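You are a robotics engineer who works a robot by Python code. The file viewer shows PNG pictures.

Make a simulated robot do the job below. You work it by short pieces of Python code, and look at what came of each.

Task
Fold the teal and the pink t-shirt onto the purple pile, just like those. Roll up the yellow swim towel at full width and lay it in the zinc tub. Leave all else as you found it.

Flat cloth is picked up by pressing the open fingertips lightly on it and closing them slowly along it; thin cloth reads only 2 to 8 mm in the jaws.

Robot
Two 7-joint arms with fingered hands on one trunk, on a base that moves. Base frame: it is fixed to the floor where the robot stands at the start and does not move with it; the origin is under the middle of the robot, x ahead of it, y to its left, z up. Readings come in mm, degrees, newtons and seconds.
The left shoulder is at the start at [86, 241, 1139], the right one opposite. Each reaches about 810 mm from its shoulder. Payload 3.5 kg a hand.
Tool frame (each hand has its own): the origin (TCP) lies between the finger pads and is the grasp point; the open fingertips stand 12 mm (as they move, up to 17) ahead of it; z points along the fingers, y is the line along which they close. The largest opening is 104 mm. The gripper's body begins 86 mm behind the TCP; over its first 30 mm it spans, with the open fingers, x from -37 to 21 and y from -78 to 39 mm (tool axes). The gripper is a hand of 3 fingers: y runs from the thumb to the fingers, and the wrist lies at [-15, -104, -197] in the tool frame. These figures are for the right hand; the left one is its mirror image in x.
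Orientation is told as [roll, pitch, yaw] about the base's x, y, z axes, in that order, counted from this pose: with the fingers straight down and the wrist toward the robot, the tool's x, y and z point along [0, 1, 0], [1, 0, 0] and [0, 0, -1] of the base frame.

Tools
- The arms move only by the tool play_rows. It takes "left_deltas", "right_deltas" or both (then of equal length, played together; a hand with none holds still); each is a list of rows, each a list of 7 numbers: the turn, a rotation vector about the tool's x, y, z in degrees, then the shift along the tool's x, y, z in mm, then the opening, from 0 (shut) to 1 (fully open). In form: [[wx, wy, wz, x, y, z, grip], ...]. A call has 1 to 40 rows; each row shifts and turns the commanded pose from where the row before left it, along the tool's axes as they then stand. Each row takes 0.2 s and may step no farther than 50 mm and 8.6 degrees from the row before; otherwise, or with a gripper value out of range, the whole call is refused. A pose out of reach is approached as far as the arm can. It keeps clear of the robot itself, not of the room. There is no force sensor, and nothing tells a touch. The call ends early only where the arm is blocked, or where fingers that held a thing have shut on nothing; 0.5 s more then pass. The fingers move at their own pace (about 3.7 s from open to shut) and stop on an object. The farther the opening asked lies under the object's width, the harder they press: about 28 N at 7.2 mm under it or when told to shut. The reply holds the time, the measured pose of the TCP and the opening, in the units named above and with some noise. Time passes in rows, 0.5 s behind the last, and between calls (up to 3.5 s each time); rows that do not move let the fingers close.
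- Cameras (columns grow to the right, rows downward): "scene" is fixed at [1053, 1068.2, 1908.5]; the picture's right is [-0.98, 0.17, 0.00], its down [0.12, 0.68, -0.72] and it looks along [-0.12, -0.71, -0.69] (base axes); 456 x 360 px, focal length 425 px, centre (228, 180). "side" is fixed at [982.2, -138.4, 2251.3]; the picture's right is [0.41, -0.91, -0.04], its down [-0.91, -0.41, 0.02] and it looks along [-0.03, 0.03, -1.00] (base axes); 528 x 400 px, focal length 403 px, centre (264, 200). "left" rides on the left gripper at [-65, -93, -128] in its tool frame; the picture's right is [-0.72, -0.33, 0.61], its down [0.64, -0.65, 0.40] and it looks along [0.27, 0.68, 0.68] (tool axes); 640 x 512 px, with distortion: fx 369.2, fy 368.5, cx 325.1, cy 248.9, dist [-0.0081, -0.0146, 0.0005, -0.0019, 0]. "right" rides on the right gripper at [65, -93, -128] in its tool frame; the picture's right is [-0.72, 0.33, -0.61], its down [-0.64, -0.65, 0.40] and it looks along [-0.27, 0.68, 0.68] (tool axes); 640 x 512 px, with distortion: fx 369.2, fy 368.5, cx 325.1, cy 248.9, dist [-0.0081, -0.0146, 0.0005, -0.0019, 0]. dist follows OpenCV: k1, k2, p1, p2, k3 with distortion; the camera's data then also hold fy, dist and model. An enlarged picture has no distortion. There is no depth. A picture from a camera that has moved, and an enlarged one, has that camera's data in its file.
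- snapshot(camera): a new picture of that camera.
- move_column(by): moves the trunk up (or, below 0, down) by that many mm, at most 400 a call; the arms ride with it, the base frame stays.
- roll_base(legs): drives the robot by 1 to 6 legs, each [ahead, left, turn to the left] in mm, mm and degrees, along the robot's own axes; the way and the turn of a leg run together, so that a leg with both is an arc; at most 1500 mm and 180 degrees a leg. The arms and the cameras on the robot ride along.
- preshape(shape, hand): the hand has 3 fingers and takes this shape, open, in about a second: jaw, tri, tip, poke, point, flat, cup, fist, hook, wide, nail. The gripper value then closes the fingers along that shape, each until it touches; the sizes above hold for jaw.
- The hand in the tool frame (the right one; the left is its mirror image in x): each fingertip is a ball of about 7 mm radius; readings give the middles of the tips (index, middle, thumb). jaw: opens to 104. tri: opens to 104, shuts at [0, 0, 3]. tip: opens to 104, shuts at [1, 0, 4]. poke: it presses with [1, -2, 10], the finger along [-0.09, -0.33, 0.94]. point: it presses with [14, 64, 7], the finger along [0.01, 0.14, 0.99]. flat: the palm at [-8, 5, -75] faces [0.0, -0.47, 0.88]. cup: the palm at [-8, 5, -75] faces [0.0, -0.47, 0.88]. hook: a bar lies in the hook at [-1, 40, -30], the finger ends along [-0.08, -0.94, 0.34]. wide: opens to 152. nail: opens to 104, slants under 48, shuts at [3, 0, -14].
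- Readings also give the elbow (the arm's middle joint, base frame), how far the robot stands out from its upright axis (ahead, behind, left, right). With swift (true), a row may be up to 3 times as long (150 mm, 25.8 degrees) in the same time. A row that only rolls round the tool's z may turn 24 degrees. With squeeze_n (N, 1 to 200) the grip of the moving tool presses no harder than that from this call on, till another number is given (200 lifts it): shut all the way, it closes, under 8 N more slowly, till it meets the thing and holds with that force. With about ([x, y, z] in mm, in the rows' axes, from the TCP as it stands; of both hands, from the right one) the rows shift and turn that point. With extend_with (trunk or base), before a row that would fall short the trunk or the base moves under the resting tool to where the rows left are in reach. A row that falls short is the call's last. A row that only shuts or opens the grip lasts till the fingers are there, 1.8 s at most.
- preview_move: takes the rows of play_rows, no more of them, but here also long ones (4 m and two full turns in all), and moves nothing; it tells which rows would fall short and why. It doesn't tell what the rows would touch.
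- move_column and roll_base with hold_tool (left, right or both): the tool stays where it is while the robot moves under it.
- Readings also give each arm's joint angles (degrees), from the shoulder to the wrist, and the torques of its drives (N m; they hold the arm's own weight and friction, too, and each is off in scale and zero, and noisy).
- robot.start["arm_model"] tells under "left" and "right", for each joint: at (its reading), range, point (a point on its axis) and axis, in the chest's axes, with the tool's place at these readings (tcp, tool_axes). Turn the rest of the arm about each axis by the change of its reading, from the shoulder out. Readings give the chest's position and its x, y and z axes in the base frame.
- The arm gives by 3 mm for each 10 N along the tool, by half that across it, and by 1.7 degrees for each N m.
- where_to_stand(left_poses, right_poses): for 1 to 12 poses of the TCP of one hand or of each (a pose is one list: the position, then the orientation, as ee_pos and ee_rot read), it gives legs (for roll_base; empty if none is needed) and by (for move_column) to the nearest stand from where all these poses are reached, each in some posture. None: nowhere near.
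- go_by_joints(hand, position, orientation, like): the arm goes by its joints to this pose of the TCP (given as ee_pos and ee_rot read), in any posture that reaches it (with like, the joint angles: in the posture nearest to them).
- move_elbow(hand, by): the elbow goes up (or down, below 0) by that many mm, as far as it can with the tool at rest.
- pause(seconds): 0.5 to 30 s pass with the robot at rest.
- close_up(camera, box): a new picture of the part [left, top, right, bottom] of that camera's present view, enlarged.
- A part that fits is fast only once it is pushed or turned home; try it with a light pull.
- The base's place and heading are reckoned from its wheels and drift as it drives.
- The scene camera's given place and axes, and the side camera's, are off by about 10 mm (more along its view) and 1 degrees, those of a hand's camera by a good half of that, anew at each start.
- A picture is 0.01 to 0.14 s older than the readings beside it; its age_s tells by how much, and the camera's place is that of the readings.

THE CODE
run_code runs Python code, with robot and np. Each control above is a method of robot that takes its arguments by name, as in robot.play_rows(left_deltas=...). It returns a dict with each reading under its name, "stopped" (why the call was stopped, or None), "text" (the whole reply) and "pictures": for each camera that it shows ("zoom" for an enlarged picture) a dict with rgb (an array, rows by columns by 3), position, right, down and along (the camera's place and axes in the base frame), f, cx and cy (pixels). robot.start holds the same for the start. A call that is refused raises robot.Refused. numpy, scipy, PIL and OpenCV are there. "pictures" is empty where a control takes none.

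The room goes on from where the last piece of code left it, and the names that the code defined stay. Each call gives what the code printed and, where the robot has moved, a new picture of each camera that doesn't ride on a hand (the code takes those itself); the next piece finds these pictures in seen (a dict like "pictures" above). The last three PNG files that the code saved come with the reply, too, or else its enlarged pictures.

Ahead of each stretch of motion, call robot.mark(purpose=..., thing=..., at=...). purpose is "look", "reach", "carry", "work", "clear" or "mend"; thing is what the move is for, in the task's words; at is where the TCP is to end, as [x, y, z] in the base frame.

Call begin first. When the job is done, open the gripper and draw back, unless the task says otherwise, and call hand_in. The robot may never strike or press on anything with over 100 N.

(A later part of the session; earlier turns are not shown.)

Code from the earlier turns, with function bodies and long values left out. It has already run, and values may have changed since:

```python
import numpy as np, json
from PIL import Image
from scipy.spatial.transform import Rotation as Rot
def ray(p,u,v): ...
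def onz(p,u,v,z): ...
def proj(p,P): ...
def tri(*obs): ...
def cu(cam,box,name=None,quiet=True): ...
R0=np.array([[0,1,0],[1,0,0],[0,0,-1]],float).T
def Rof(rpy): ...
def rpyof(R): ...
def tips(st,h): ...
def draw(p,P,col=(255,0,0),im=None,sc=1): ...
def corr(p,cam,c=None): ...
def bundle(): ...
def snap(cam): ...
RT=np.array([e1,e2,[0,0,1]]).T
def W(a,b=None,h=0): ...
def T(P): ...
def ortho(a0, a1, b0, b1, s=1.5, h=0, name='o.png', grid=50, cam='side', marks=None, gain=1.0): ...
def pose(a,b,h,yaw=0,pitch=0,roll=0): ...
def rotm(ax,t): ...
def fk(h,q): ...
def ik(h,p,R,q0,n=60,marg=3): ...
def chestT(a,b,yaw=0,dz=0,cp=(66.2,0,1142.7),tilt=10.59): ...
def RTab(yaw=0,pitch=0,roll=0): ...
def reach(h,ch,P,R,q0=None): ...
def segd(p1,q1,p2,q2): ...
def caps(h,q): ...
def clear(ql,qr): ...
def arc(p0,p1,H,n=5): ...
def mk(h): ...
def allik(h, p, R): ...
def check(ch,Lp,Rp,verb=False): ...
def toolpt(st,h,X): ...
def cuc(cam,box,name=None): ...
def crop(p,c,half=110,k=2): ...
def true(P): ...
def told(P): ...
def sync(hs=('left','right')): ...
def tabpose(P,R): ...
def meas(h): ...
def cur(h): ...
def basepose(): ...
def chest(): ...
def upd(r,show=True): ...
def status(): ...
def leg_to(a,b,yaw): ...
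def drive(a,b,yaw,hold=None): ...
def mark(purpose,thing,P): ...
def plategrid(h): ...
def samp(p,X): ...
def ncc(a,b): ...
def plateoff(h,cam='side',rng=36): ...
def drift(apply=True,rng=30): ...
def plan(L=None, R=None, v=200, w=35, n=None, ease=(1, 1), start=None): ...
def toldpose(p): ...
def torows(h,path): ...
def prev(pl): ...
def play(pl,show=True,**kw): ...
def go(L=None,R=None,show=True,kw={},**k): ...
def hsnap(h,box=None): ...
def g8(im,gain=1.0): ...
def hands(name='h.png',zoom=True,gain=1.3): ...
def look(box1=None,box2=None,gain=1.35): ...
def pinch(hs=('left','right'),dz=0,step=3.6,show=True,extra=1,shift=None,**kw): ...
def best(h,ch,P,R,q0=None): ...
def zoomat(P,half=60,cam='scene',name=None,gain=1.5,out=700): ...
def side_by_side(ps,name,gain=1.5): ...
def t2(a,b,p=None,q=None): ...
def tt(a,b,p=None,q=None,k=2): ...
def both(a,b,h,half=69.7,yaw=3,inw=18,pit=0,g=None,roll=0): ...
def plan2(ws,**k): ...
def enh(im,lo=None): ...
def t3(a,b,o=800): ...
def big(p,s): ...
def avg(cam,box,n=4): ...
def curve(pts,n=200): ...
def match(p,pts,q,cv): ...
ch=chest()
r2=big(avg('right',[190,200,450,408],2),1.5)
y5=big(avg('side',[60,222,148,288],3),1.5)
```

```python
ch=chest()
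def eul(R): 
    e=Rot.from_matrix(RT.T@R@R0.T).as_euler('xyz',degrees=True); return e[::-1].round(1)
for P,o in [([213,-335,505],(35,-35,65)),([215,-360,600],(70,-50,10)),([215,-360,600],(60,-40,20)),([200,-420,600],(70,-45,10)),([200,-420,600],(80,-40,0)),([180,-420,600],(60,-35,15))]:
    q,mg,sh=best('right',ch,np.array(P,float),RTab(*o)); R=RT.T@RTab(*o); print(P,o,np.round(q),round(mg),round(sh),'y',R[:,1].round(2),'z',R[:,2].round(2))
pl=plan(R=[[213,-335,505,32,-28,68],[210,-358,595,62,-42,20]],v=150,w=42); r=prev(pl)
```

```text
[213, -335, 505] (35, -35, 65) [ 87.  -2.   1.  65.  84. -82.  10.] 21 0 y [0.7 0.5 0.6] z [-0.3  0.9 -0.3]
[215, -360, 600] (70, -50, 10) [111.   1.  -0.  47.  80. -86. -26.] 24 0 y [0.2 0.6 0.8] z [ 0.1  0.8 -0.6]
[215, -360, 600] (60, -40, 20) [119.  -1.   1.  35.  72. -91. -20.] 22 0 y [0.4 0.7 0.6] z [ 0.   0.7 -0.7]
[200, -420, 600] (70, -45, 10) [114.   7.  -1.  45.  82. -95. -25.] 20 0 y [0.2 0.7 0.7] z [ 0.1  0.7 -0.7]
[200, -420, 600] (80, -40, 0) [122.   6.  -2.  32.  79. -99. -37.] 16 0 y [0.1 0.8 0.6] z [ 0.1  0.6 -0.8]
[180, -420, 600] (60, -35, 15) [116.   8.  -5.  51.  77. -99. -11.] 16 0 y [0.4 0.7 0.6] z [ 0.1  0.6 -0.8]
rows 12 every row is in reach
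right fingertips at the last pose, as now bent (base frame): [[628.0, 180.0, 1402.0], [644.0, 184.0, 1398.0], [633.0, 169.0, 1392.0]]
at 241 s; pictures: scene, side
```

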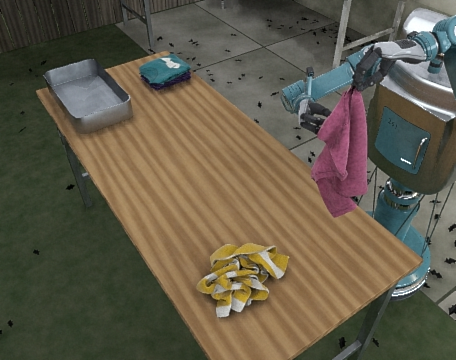

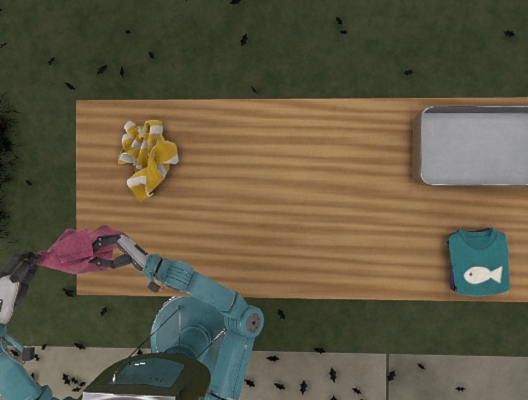

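```python
mark('work','pink t-shirt: hang it by its hem corner',[200,-335,600])
go(L=[[222,-205,575],[215,-195,555]],R=[[210,-320,505,32,-28,68],[200,-332,600,62,-42,20]],v=150,w=42,kw=dict(squeeze_n=10))
z1=big(avg('side',[25,195,175,308],2),1.6); z2=big(avg('scene',[265,60,415,225],2),2)
side_by_side([z1,z2],'a1.png',1.3)
```

```text
left [ 215.1 -196.7  556.6  -14.9  -35.     0.1] dev [ 0.1 -1.7  1.6] w 7.3 tipz [3.5, 1.6, 1.5] q [117, 29, -45, 94, 54, -91, 38]
right [ 199.8 -333.9  600.6   62.1  -42.    19.7] dev [-0.2 -1.9  0.6] w 8.5 tipz [3.3, 3.4, 0.9] q [118, 8, -30, 44, 103, -77, -16]
t 244.3 base [-359.2 -325.    -0.9] chest z 1145.7
at 246 s; pictures: scene, side, a1.png
```

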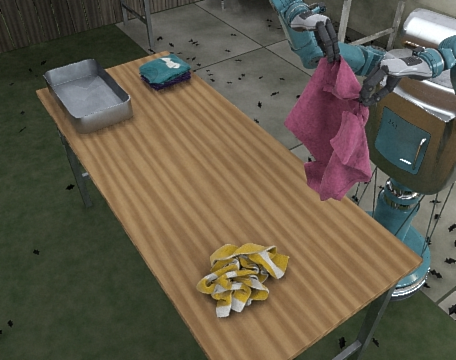

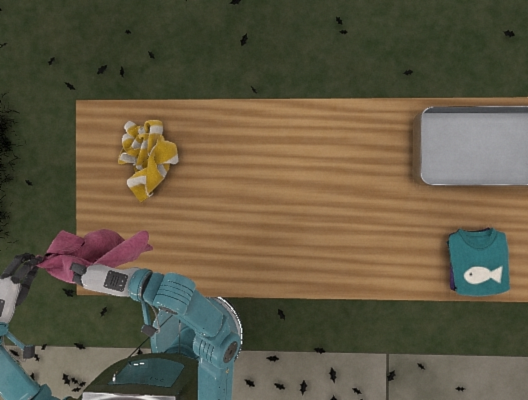

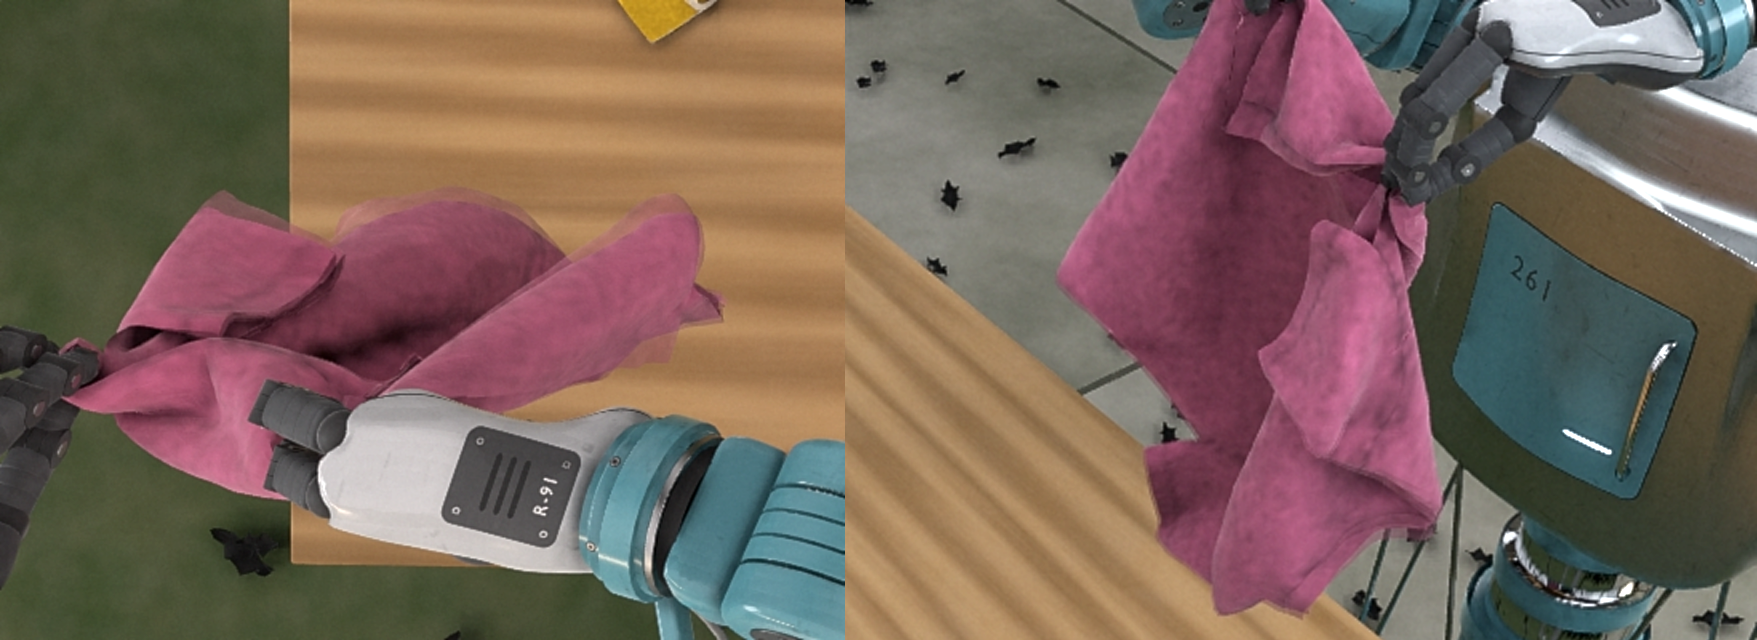

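```python
y1=big(avg('scene',[305,45,385,108],3),2.2); Image.fromarray(enh(g8(y1['rgb'],1.3))).save('a1.png')
ps={h:big(avg(h,[0,0,640,512],2),1.4) for h in('left','right')}
Image.fromarray(np.hstack([enh(g8(ps[h]['rgb'],1.4)) for h in ps])).save('a2.png')
z2=big(avg('scene',[255,50,445,200],2),2.2); Image.fromarray(enh(g8(z2['rgb'],1.3))).save('a3.png')
```

```text
at 247 s; pictures: a1.png, a2.png, a3.png
```

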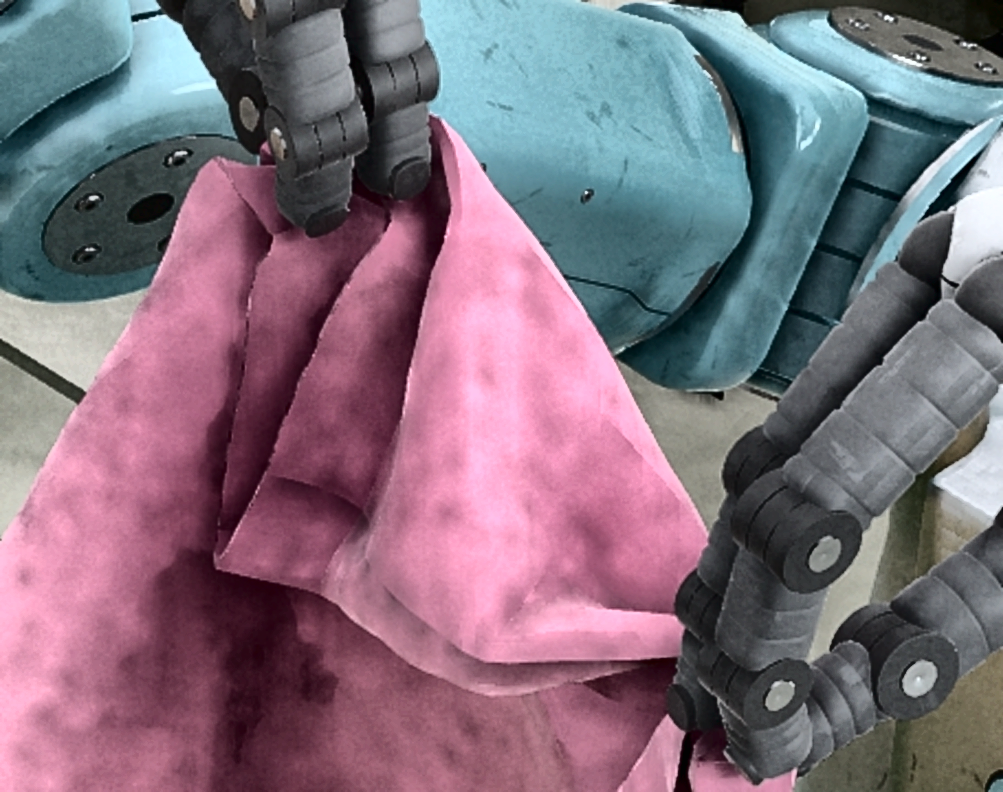

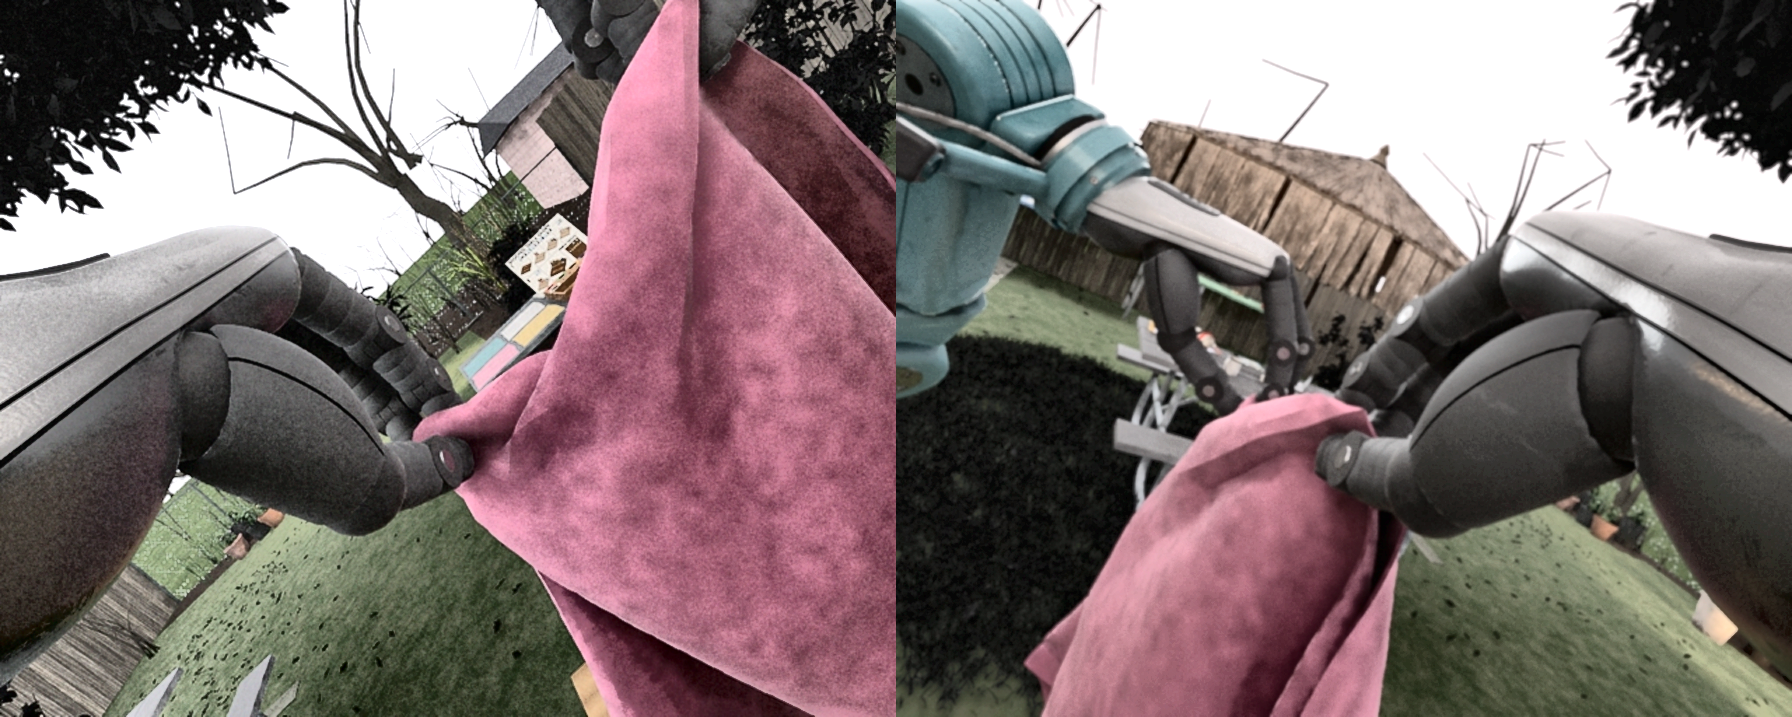

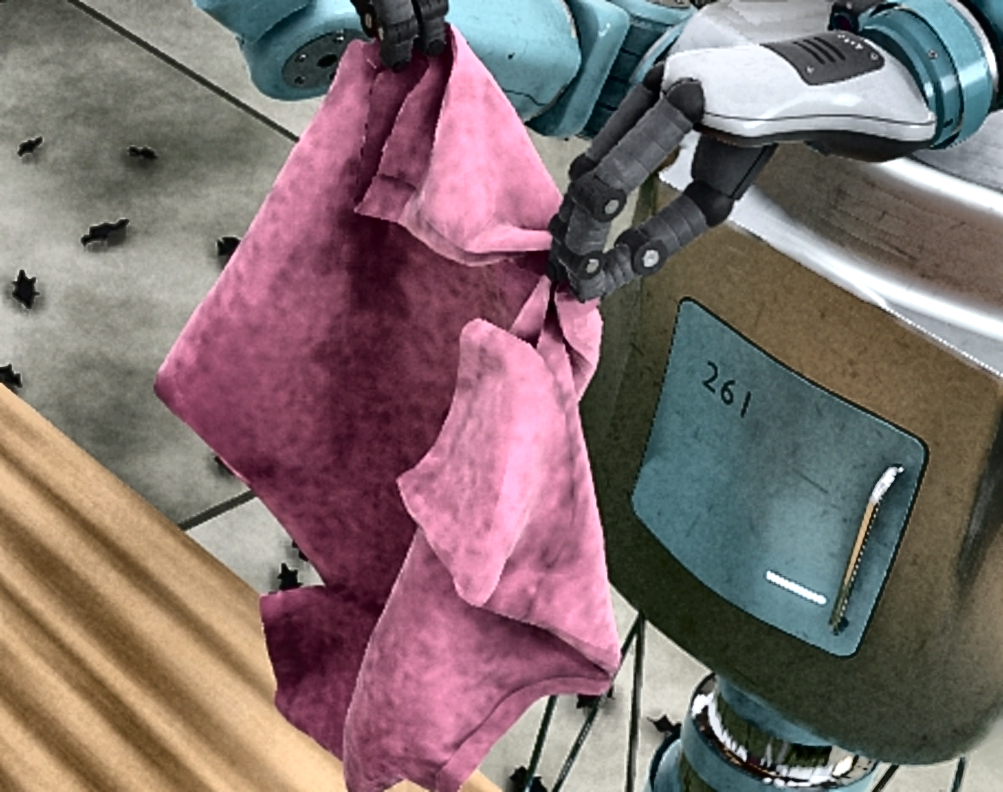

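```python
z1=big(avg('side',[70,205,170,281],3),1.8); z2=big(avg('scene',[275,70,375,149],3),2)
side_by_side([z1,z2],'a1.png',1.3); print(z1['rgb'].shape,z2['rgb'].shape)
```

```text
(720, 950, 3) (720, 912, 3)
at 247 s; pictures: a1.png
```

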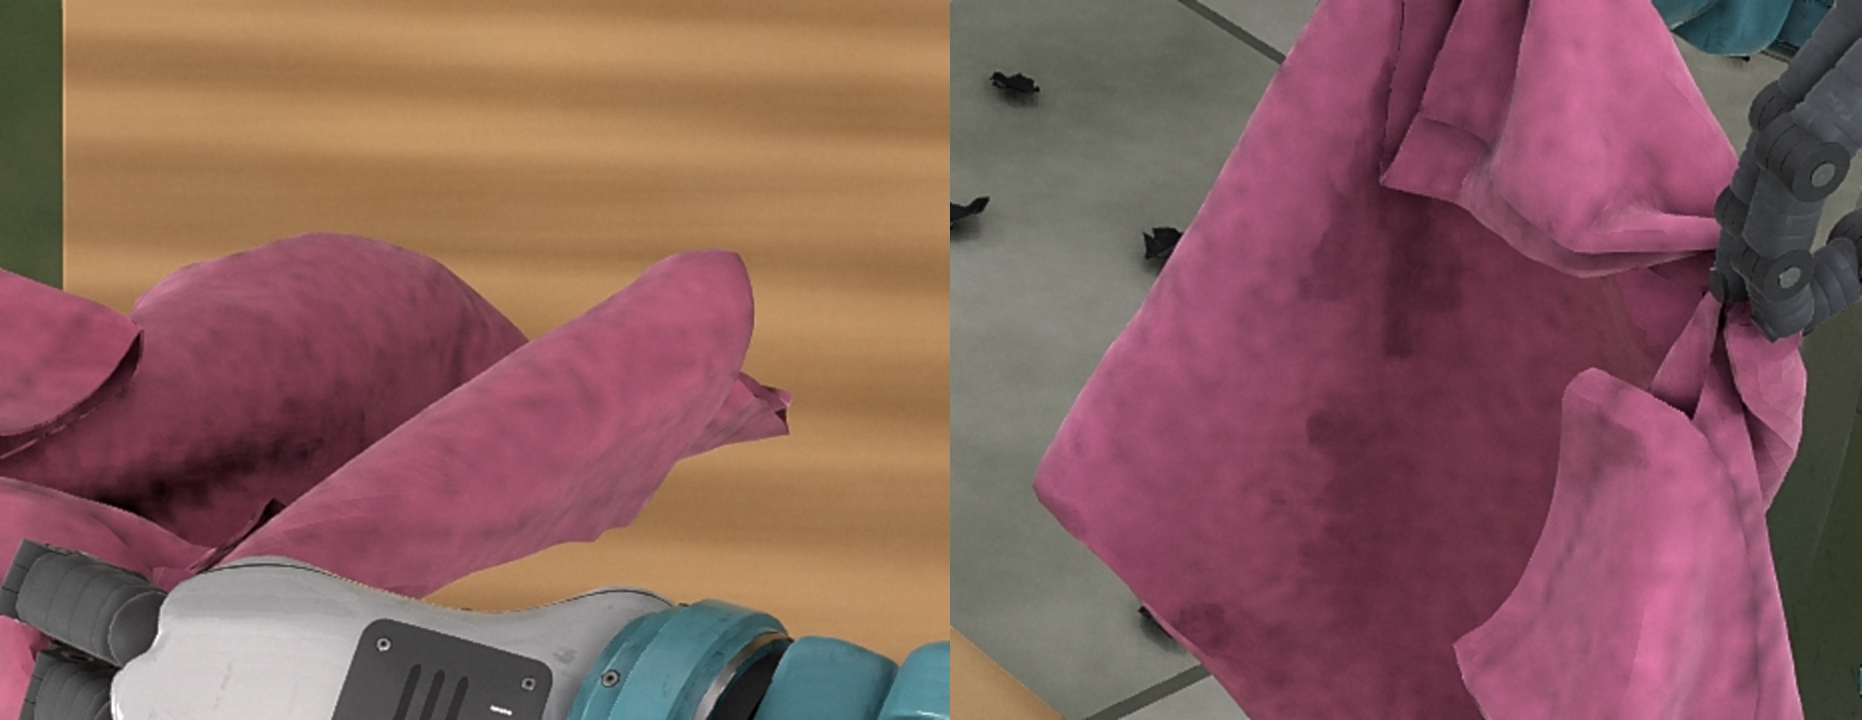

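```python
pl=plan(L=[[212,-194,558,-15,-35,0,.2],[180,-165,560,-15,-33,-12,.32],[140,-150,480,-15,-20,-50,.42],[135,-175,390,-15,-5,-76,.45]],v=200,w=40)
r=prev(pl)
if 'every row' in r['text']:
    mark('reach','pink t-shirt other hem corner',[135,-175,390]); play(pl)
    robot.pause(seconds=1.5)
    z1=big(avg('side',[60,195,180,286],1),1.7); z2=big(avg('scene',[255,55,405,215],1),2)
    side_by_side([z1,z2],'a1.png',1.3); print(z1['rgb'].shape,z2['rgb'].shape)
    l1=big(hsnap('left'),1.6); Image.fromarray(enh(g8(l1['rgb'],1.4))).save('a2.png')
```

```text
rows 17 every row is in reach
left fingertips at the last pose, as now bent (base frame): [[497.0, 302.0, 1197.0], [497.0, 308.0, 1181.0], [482.0, 303.0, 1191.0]]
left [ 134.6 -176.9  390.6  -14.9   -5.2  -75.9] dev [-0.4 -1.9  0.6] w 45.9 tipz [4.4, 3.5, 3.6] q [56, 41, -6, 109, 102, -68, 54]
right [ 199.7 -333.9  600.7   62.   -42.1   19.8] dev [-0.3 -1.9  0.7] w 8.4 tipz [3.3, 2.2, 0.9] q [117, 8, -30, 44, 103, -77, -16]
t 251.1 base [-359.2 -325.    -0.9] chest z 1146.8
(680, 898, 3) (720, 912, 3)
at 255 s; pictures: scene, side, a1.png, a2.png
```

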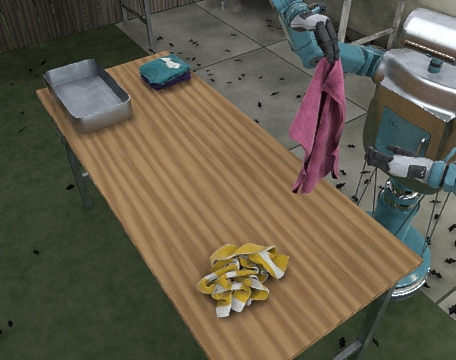

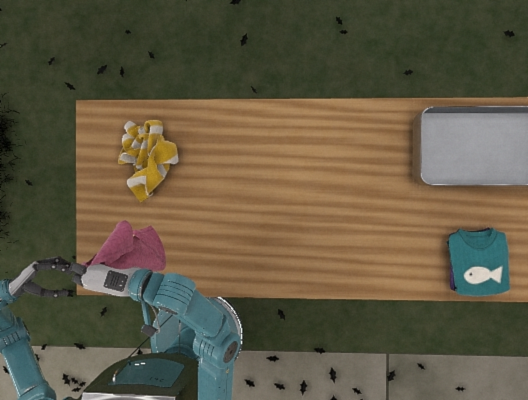

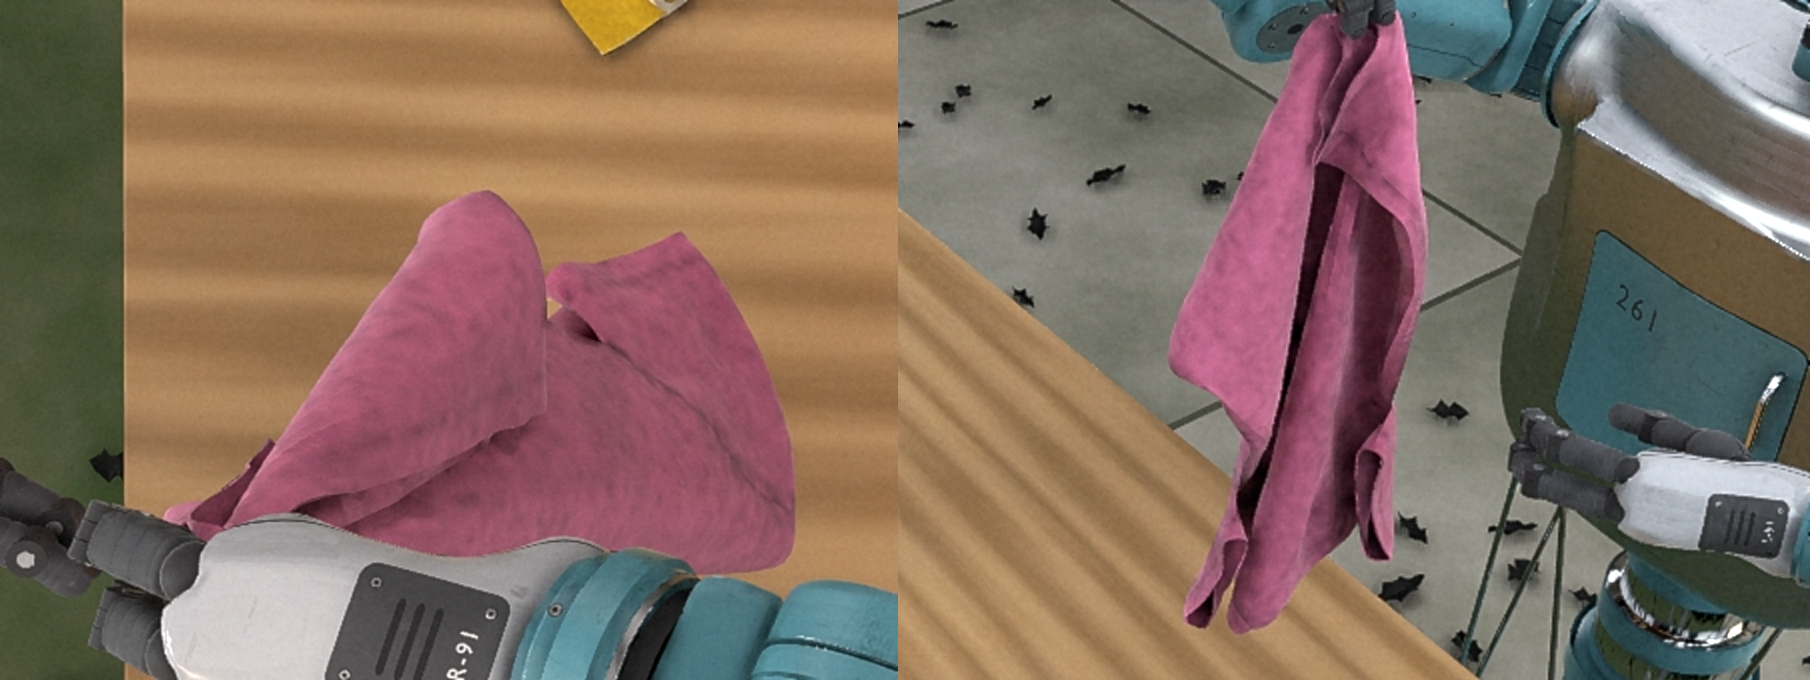

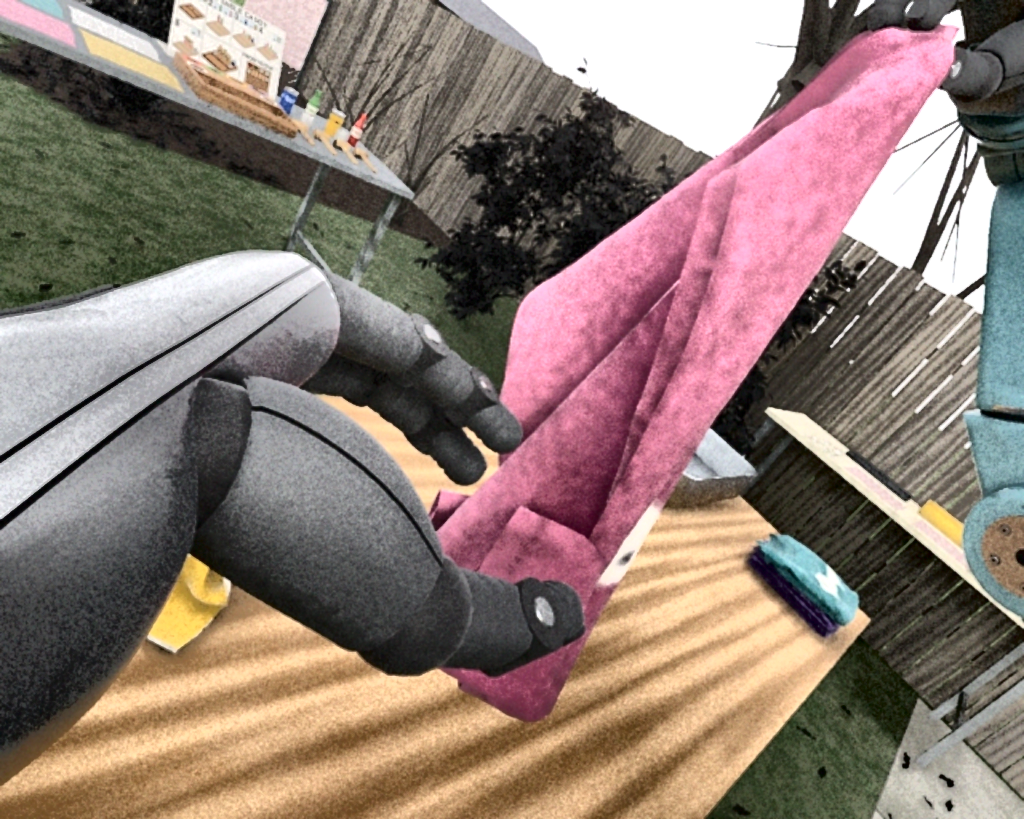

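```python
z1=big(avg('side',[95,212,175,273],4),1.8); z2=big(avg('scene',[270,110,380,197],3),2)
Image.fromarray(np.hstack([enh(g8(z1['rgb'],1.3)),enh(g8(z2['rgb'],1.3))])).save('a1.png'); print(z1['rgb'].shape,z2['rgb'].shape)
r1=big(avg('right',[0,0,640,512],2),1.6); Image.fromarray(enh(g8(r1['rgb'],1.4))).save('a2.png')
print(T(r1['position']))
```

```text
(720, 950, 3) (720, 912, 3)
[ 107.2 -469.7  642.7]
at 255 s; pictures: a1.png, a2.png
```

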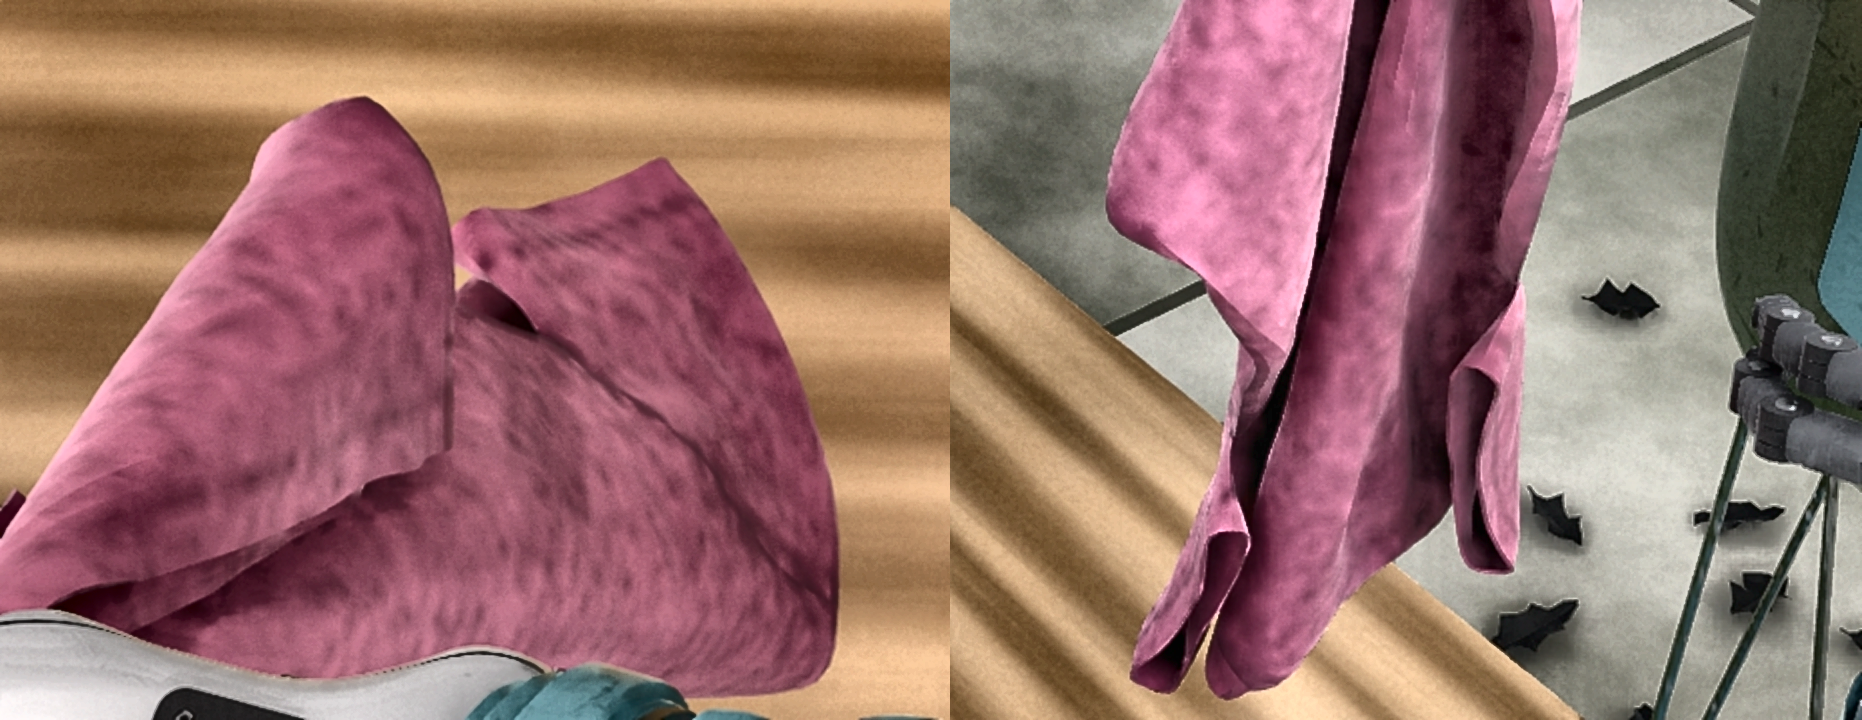

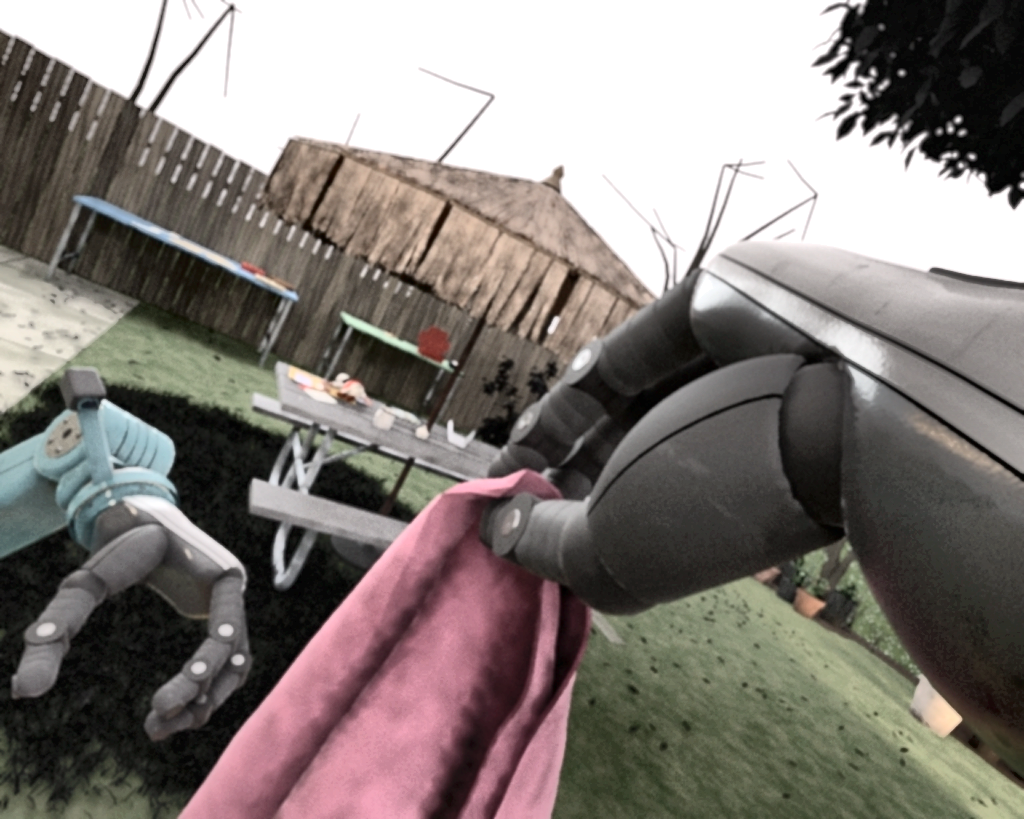

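```python
G=meas('right')[:3]
def along(p,px,ds,G):
    o,d=ray(p,*px); out=[]
    ts=np.arange(700,1600,1.); P=np.array([T(o+d*t) for t in ts]); D=np.linalg.norm(P-G,axis=1); i0=np.argmin(D)
    for x in ds: out.append(P[i0+np.argmin(np.abs(D[i0:]-x))].round().tolist())
    return out
print('corner',along(z1,(450,450),(220,235,250,265),G))
match(z1,[(365,98),(410,140),(440,200),(452,270),(300,120)],z2,[(1135-950,95),(1110-950,170),(1108-950,215),(1135-950,245),(1195-950,270),(1240-950,330)])
for a,b in (((662,158),(1135-950,675)),((465,215),(1245-950,535)),((835,660),(1225-950,695))):
    X,r_=tri((z1,*a),(z2,*b)); print(T(X).round(),r_,round(np.linalg.norm(T(X)-G)))
```

```text
corner [[222.0, -355.0, 383.0], [219.0, -349.0, 367.0], [217.0, -343.0, 351.0], [215.0, -338.0, 336.0]]
(365, 98) [159. 184.] [ 304. -348.  415.] 0.0
(410, 140) [178. 238.] [ 293. -348.  388.] 0.0
(440, 200) [176. 123.] [ 282. -366.  419.] 0.0
(452, 270) [247. 272.] [ 260. -347.  359.] 0.0
(300, 120) [214. 257.] [ 298. -326.  397.] 0.0
[ 273. -338.  181.] [0.1, 0.1] 426
[ 261. -312.  264.] [4.3, 4.3] 343
[ 144. -373.   77.] [30.3, 30.3] 528
at 255 s; pictures: none, as the robot has not moved
```

```python
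ch=chest()
for Rp in ([215,-450,600,-25,-42,20],[235,-450,600,-25,-42,20],[235,-480,590,-35,-42,20],[250,-420,590,-25,-45,15]):
  for Lp in ([Rp[0]-15,Rp[1]-20,Rp[2]-230,35,0,-100],[Rp[0]-15,Rp[1]-20,Rp[2]-230,20,0,-110],[Rp[0]-70,Rp[1]+80,Rp[2]-250,25,0,-90]):
    print(Rp,Lp,check(ch,[np.array(Lp,float)],[np.array(Rp,float)],True))
```

```text
[ 68.  -2. -64. 105. -28. -72. 156.] 16 0 [133.  23. -66.  92.  42. -98.  75.] 17 0 clr 159
[215, -450, 600, -25, -42, 20] [200, -470, 370, 35, 0, -100] (0, 15, 159, 91, 105)
[ 55.  -1. -52. 104. -29. -42. 155.] 17 0 [133.  23. -66.  92.  42. -98.  75.] 17 0 clr 186
[215, -450, 600, -25, -42, 20] [200, -470, 370, 20, 0, -110] (0, 17, 185, 91, 103)
[ 71.  26. -63. 134.  -3. -74. 152.] 20 0 [133.  23. -66.  92.  42. -98.  75.] 17 0 clr 199
[215, -450, 600, -25, -42, 20] [145, -370, 350, 25, 0, -90] (0, 17, 198, 91, 133)
[ 65.  -4. -59. 101. -29. -67. 153.] 19 0 [ 124.   18.  -56.   88.   32. -100.   66.] 15 0 clr 143
[235, -450, 600, -25, -42, 20] [220, -470, 370, 35, 0, -100] (0, 15, 142, 87, 101)
[ 56.  -1. -51. 100. -28. -39. 156.] 16 0 [ 124.   18.  -56.   88.   32. -100.   66.] 15 0 clr 186
[235, -450, 600, -25, -42, 20] [220, -470, 370, 20, 0, -110] (0, 15, 185, 87, 99)
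[ 71.  26. -63. 130.  -2. -70. 152.] 20 0 [ 124.   18.  -56.   88.   32. -100.   66.] 15 0 clr 199
[235, -450, 600, -25, -42, 20] [165, -370, 350, 25, 0, -90] (0, 15, 198, 87, 129)
[ 113.   -3. -108.   95.   -0.  -81. -153.] 19 0 [138.  24. -79.  88.  44. -98.  82.] 17 0 clr 157
[235, -480, 590, -35, -42, 20] [220, -500, 360, 35, 0, -100] (0, 16, 156, 88, 95)
[  91.    6.  -91.   94.  -29.  -59. -156.] 16 0 [138.  24. -79.  88.  44. -98.  82.] 17 0 clr 186
[235, -480, 590, -35, -42, 20] [220, -500, 360, 20, 0, -110] (0, 15, 185, 88, 93)
[ 70.  20. -64. 126.  -6. -71. 151.] 21 0 [138.  24. -79.  88.  44. -98.  82.] 17 0 clr 198
[235, -480, 590, -35, -42, 20] [165, -400, 340, 25, 0, -90] (0, 16, 198, 88, 126)
[ 65.   3. -59. 104. -27. -64. 155.] 17 0 [126.  13. -63.  83.  28. -99.  68.] 16 0 clr 144
[250, -420, 590, -25, -45, 15] [235, -440, 360, 35, 0, -100] (0, 15, 143, 83, 103)
[  90.   17.  -90.  100.  -31.  -55. -155.] 17 0 [126.  13. -63.  83.  28. -99.  68.] 16 0 clr 186
[250, -420, 590, -25, -45, 15] [235, -440, 360, 20, 0, -110] (0, 15, 185, 83, 100)
[ 70.  33. -62. 130.  -1. -63. 153.] 19 0 [126.  13. -63.  83.  28. -99.  68.] 16 0 clr 188
[250, -420, 590, -25, -45, 15] [180, -340, 340, 25, 0, -90] (0, 15, 187, 83, 129)
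at 255 s; pictures: none, as the robot has not moved
```

```python
pl=plan(L=[[150,-290,345,10,0,-85,.42]],R=[[235,-430,595,-22,-42,20]],v=120,w=28)
r=prev(pl)
if 'every row' in r['text']:
    mark('reach','pink t-shirt other hem corner',[150,-290,345]); play(pl,squeeze_n=10)
    l1=big(hsnap('left'),1.6); Image.fromarray(enh(g8(l1['rgb'],1.4))).save('a2.png')
```

```text
rows 17 every row is in reach
left fingertips at the last pose, as now bent (base frame): [[578.0, 222.0, 1152.0], [578.0, 223.0, 1135.0], [528.0, 188.0, 1146.0]]
right fingertips at the last pose, as now bent (base frame): [[695.0, 126.0, 1402.0], [699.0, 110.0, 1399.0], [684.0, 120.0, 1392.0]]
left [ 150.  -291.2  345.7   10.2   -0.2  -85. ] dev [ 0.  -1.2  0.7] w 44.2 tipz [4.3, 4.3, 3.6] q [45, 25, -21, 133, 40, -60, 101]
right [ 235.  -430.5  595.4  -22.   -42.1   20.1] dev [ 0.  -0.5  0.4] w 8.4 tipz [3.3, 2.2, 1.3] q [128, 20, -62, 88, 38, -95, 71]
t 259.5 base [-359.2 -325.    -0.9] chest z 1147.1
at 260 s; pictures: scene, side, a2.png
```

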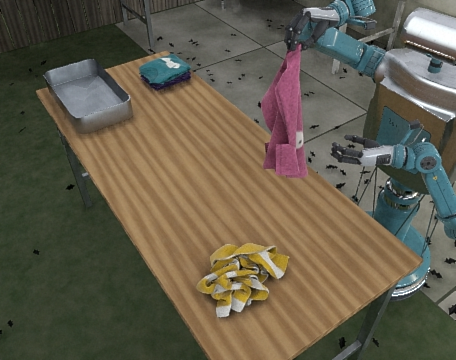

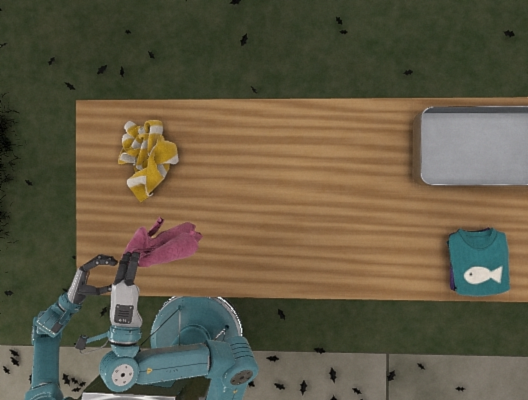

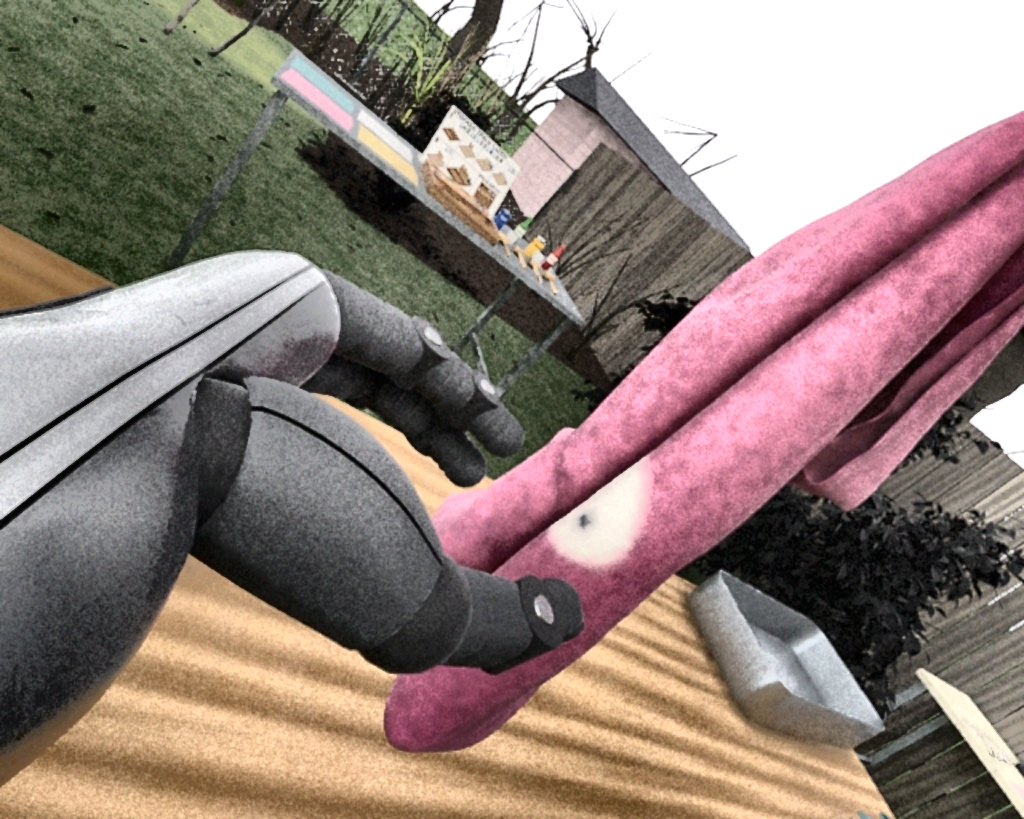

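```python
l2=big(avg('left',[420,180,640,356],3),1.5); z1=big(avg('side',[120,205,208,272],3),1.92)
Image.fromarray(np.hstack([enh(g8(l2['rgb'],1.4)),enh(g8(z1['rgb'],1.3))])).save('a1.png'); print(l2['rgb'].shape,z1['rgb'].shape)
r1=big(avg('right',[100,250,428,512],2),1.4); Image.fromarray(enh(g8(r1['rgb'],1.4))).save('a2.png')
```

```text
(768, 960, 3) (768, 1014, 3)
at 260 s; pictures: a1.png, a2.png
```

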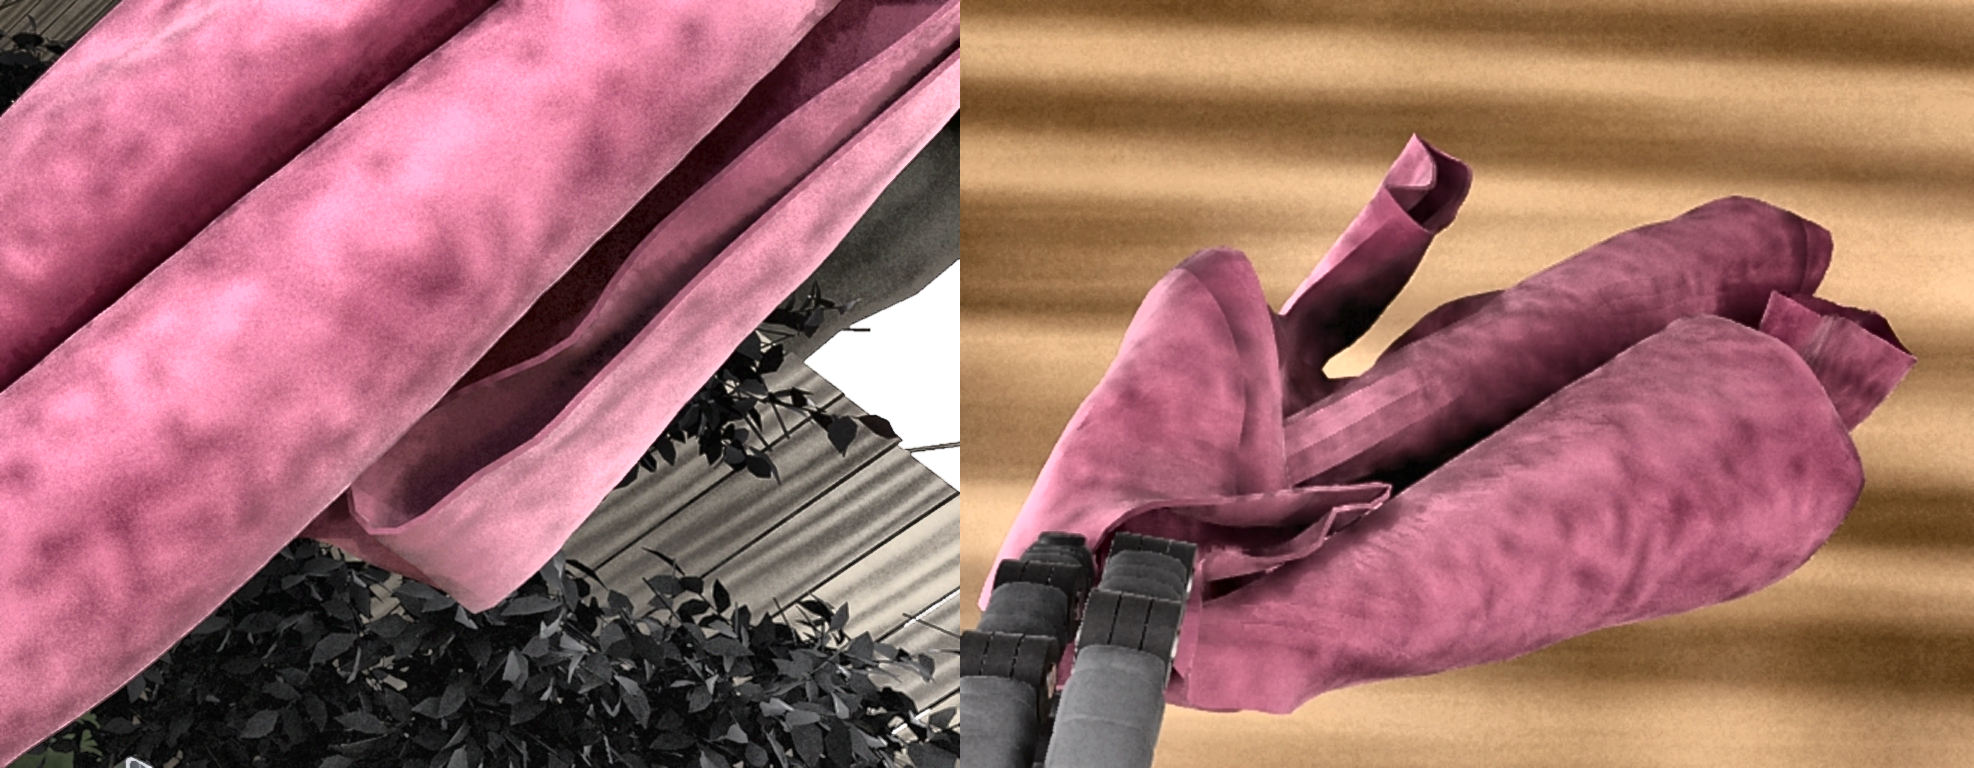

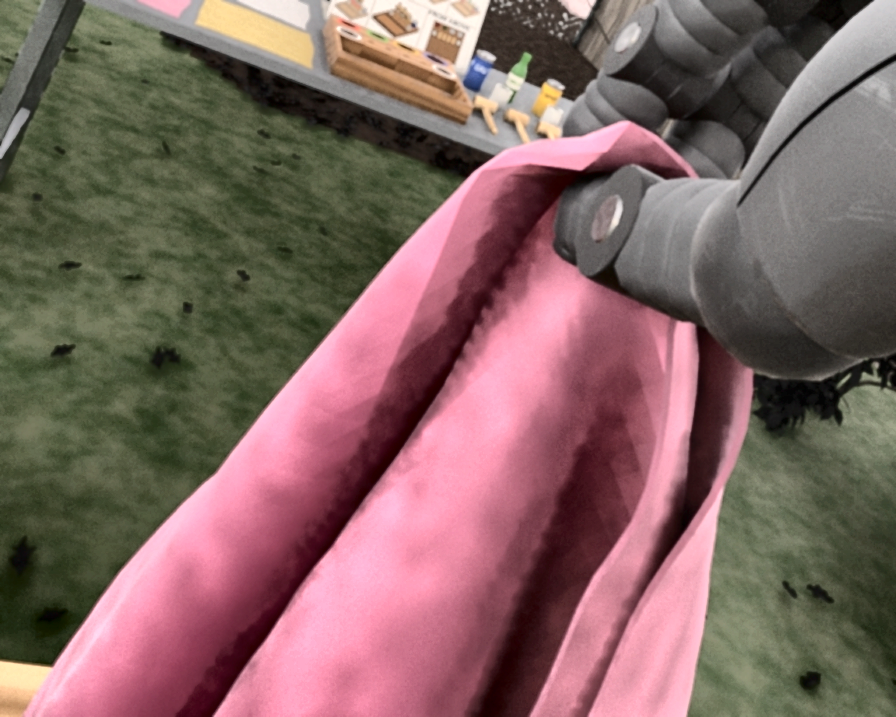

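```python
G=meas('right')[:3]
for px in ((378,522),(478,610),(305,540),(450,395),(570,345),(560,410)):
    o,d=ray(l2,*px); print(px,[(T(o+d*t).round().tolist(),round(np.linalg.norm(T(o+d*t)-G))) for t in (300,320,340,360,380)])
print('flute'); 
for px in ((478,610),(305,540),(400,580)):
    match(l2,[px],z1,[(750,315),(800,335),(850,370),(885,430),(905,480),(885,530),(840,580),(770,603),(620,635),(400,685)])
print(T(l2['position']))
```

```text
(378, 522) [([197.0, -441.0, 403.0], 197), ([208.0, -458.0, 401.0], 198), ([219.0, -475.0, 400.0], 201), ([229.0, -492.0, 398.0], 207), ([240.0, -508.0, 397.0], 214)]
(478, 610) [([180.0, -452.0, 405.0], 200), ([190.0, -469.0, 403.0], 201), ([199.0, -487.0, 402.0], 205), ([209.0, -504.0, 400.0], 210), ([219.0, -521.0, 399.0], 217)]
(305, 540) [([201.0, -438.0, 392.0], 207), ([212.0, -454.0, 390.0], 209), ([223.0, -471.0, 387.0], 212), ([234.0, -488.0, 385.0], 218), ([245.0, -504.0, 383.0], 225)]
(450, 395) [([205.0, -437.0, 425.0], 173), ([216.0, -454.0, 425.0], 173), ([228.0, -470.0, 425.0], 175), ([239.0, -487.0, 425.0], 179), ([250.0, -503.0, 426.0], 185)]
(570, 345) [([200.0, -439.0, 444.0], 156), ([211.0, -456.0, 445.0], 154), ([222.0, -473.0, 446.0], 155), ([233.0, -489.0, 448.0], 159), ([244.0, -506.0, 449.0], 165)]
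(560, 410) [([195.0, -444.0, 436.0], 165), ([205.0, -460.0, 436.0], 165), ([216.0, -477.0, 437.0], 166), ([227.0, -494.0, 438.0], 170), ([237.0, -511.0, 439.0], 176)]
flute
(478, 610) [711. 616.] [ 203. -493.  401.] 0.0
(305, 540) [854. 377.] [ 256. -522.  380.] 0.0
(400, 580) [543. 652.] [ 194. -453.  398.] 0.0
[  35.7 -189.4  424.8]
at 260 s; pictures: none, as the robot has not moved
```

```python
pl=plan(L=[[152,-400,378,38,0,-98,.36]],v=130,w=30)
r=prev(pl)
if 'every row' in r['text']:
    mark('reach','pink t-shirt other hem corner',[152,-400,378]); play(pl,squeeze_n=10)
    l3=big(avg('left',[300,150,640,422],2),1.6); Image.fromarray(enh(g8(l3['rgb'],1.4))).save('a2.png')
```

```text
rows 8 every row is in reach
left fingertips at the last pose, as now bent (base frame): [[616.0, 134.0, 1186.0], [619.0, 133.0, 1169.0], [590.0, 81.0, 1180.0]]
left [ 152.1 -401.7  378.7   38.     0.1  -97.9] dev [ 0.1 -1.7  0.7] w 37.9 tipz [4.4, 4.1, 2.6] q [53, -2, -53, 126, -30, -79, 135]
right [ 234.9 -430.9  595.5  -22.   -42.1   20.1] dev [-0.1 -0.9  0.5] w 8.4 tipz [3.3, 2.2, 1.3] q [128, 20, -62, 88, 38, -95, 71]
t 262.5 base [-359.3 -324.9   -0.9] chest z 1146.2
at 262 s; pictures: scene, side, a2.png
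```

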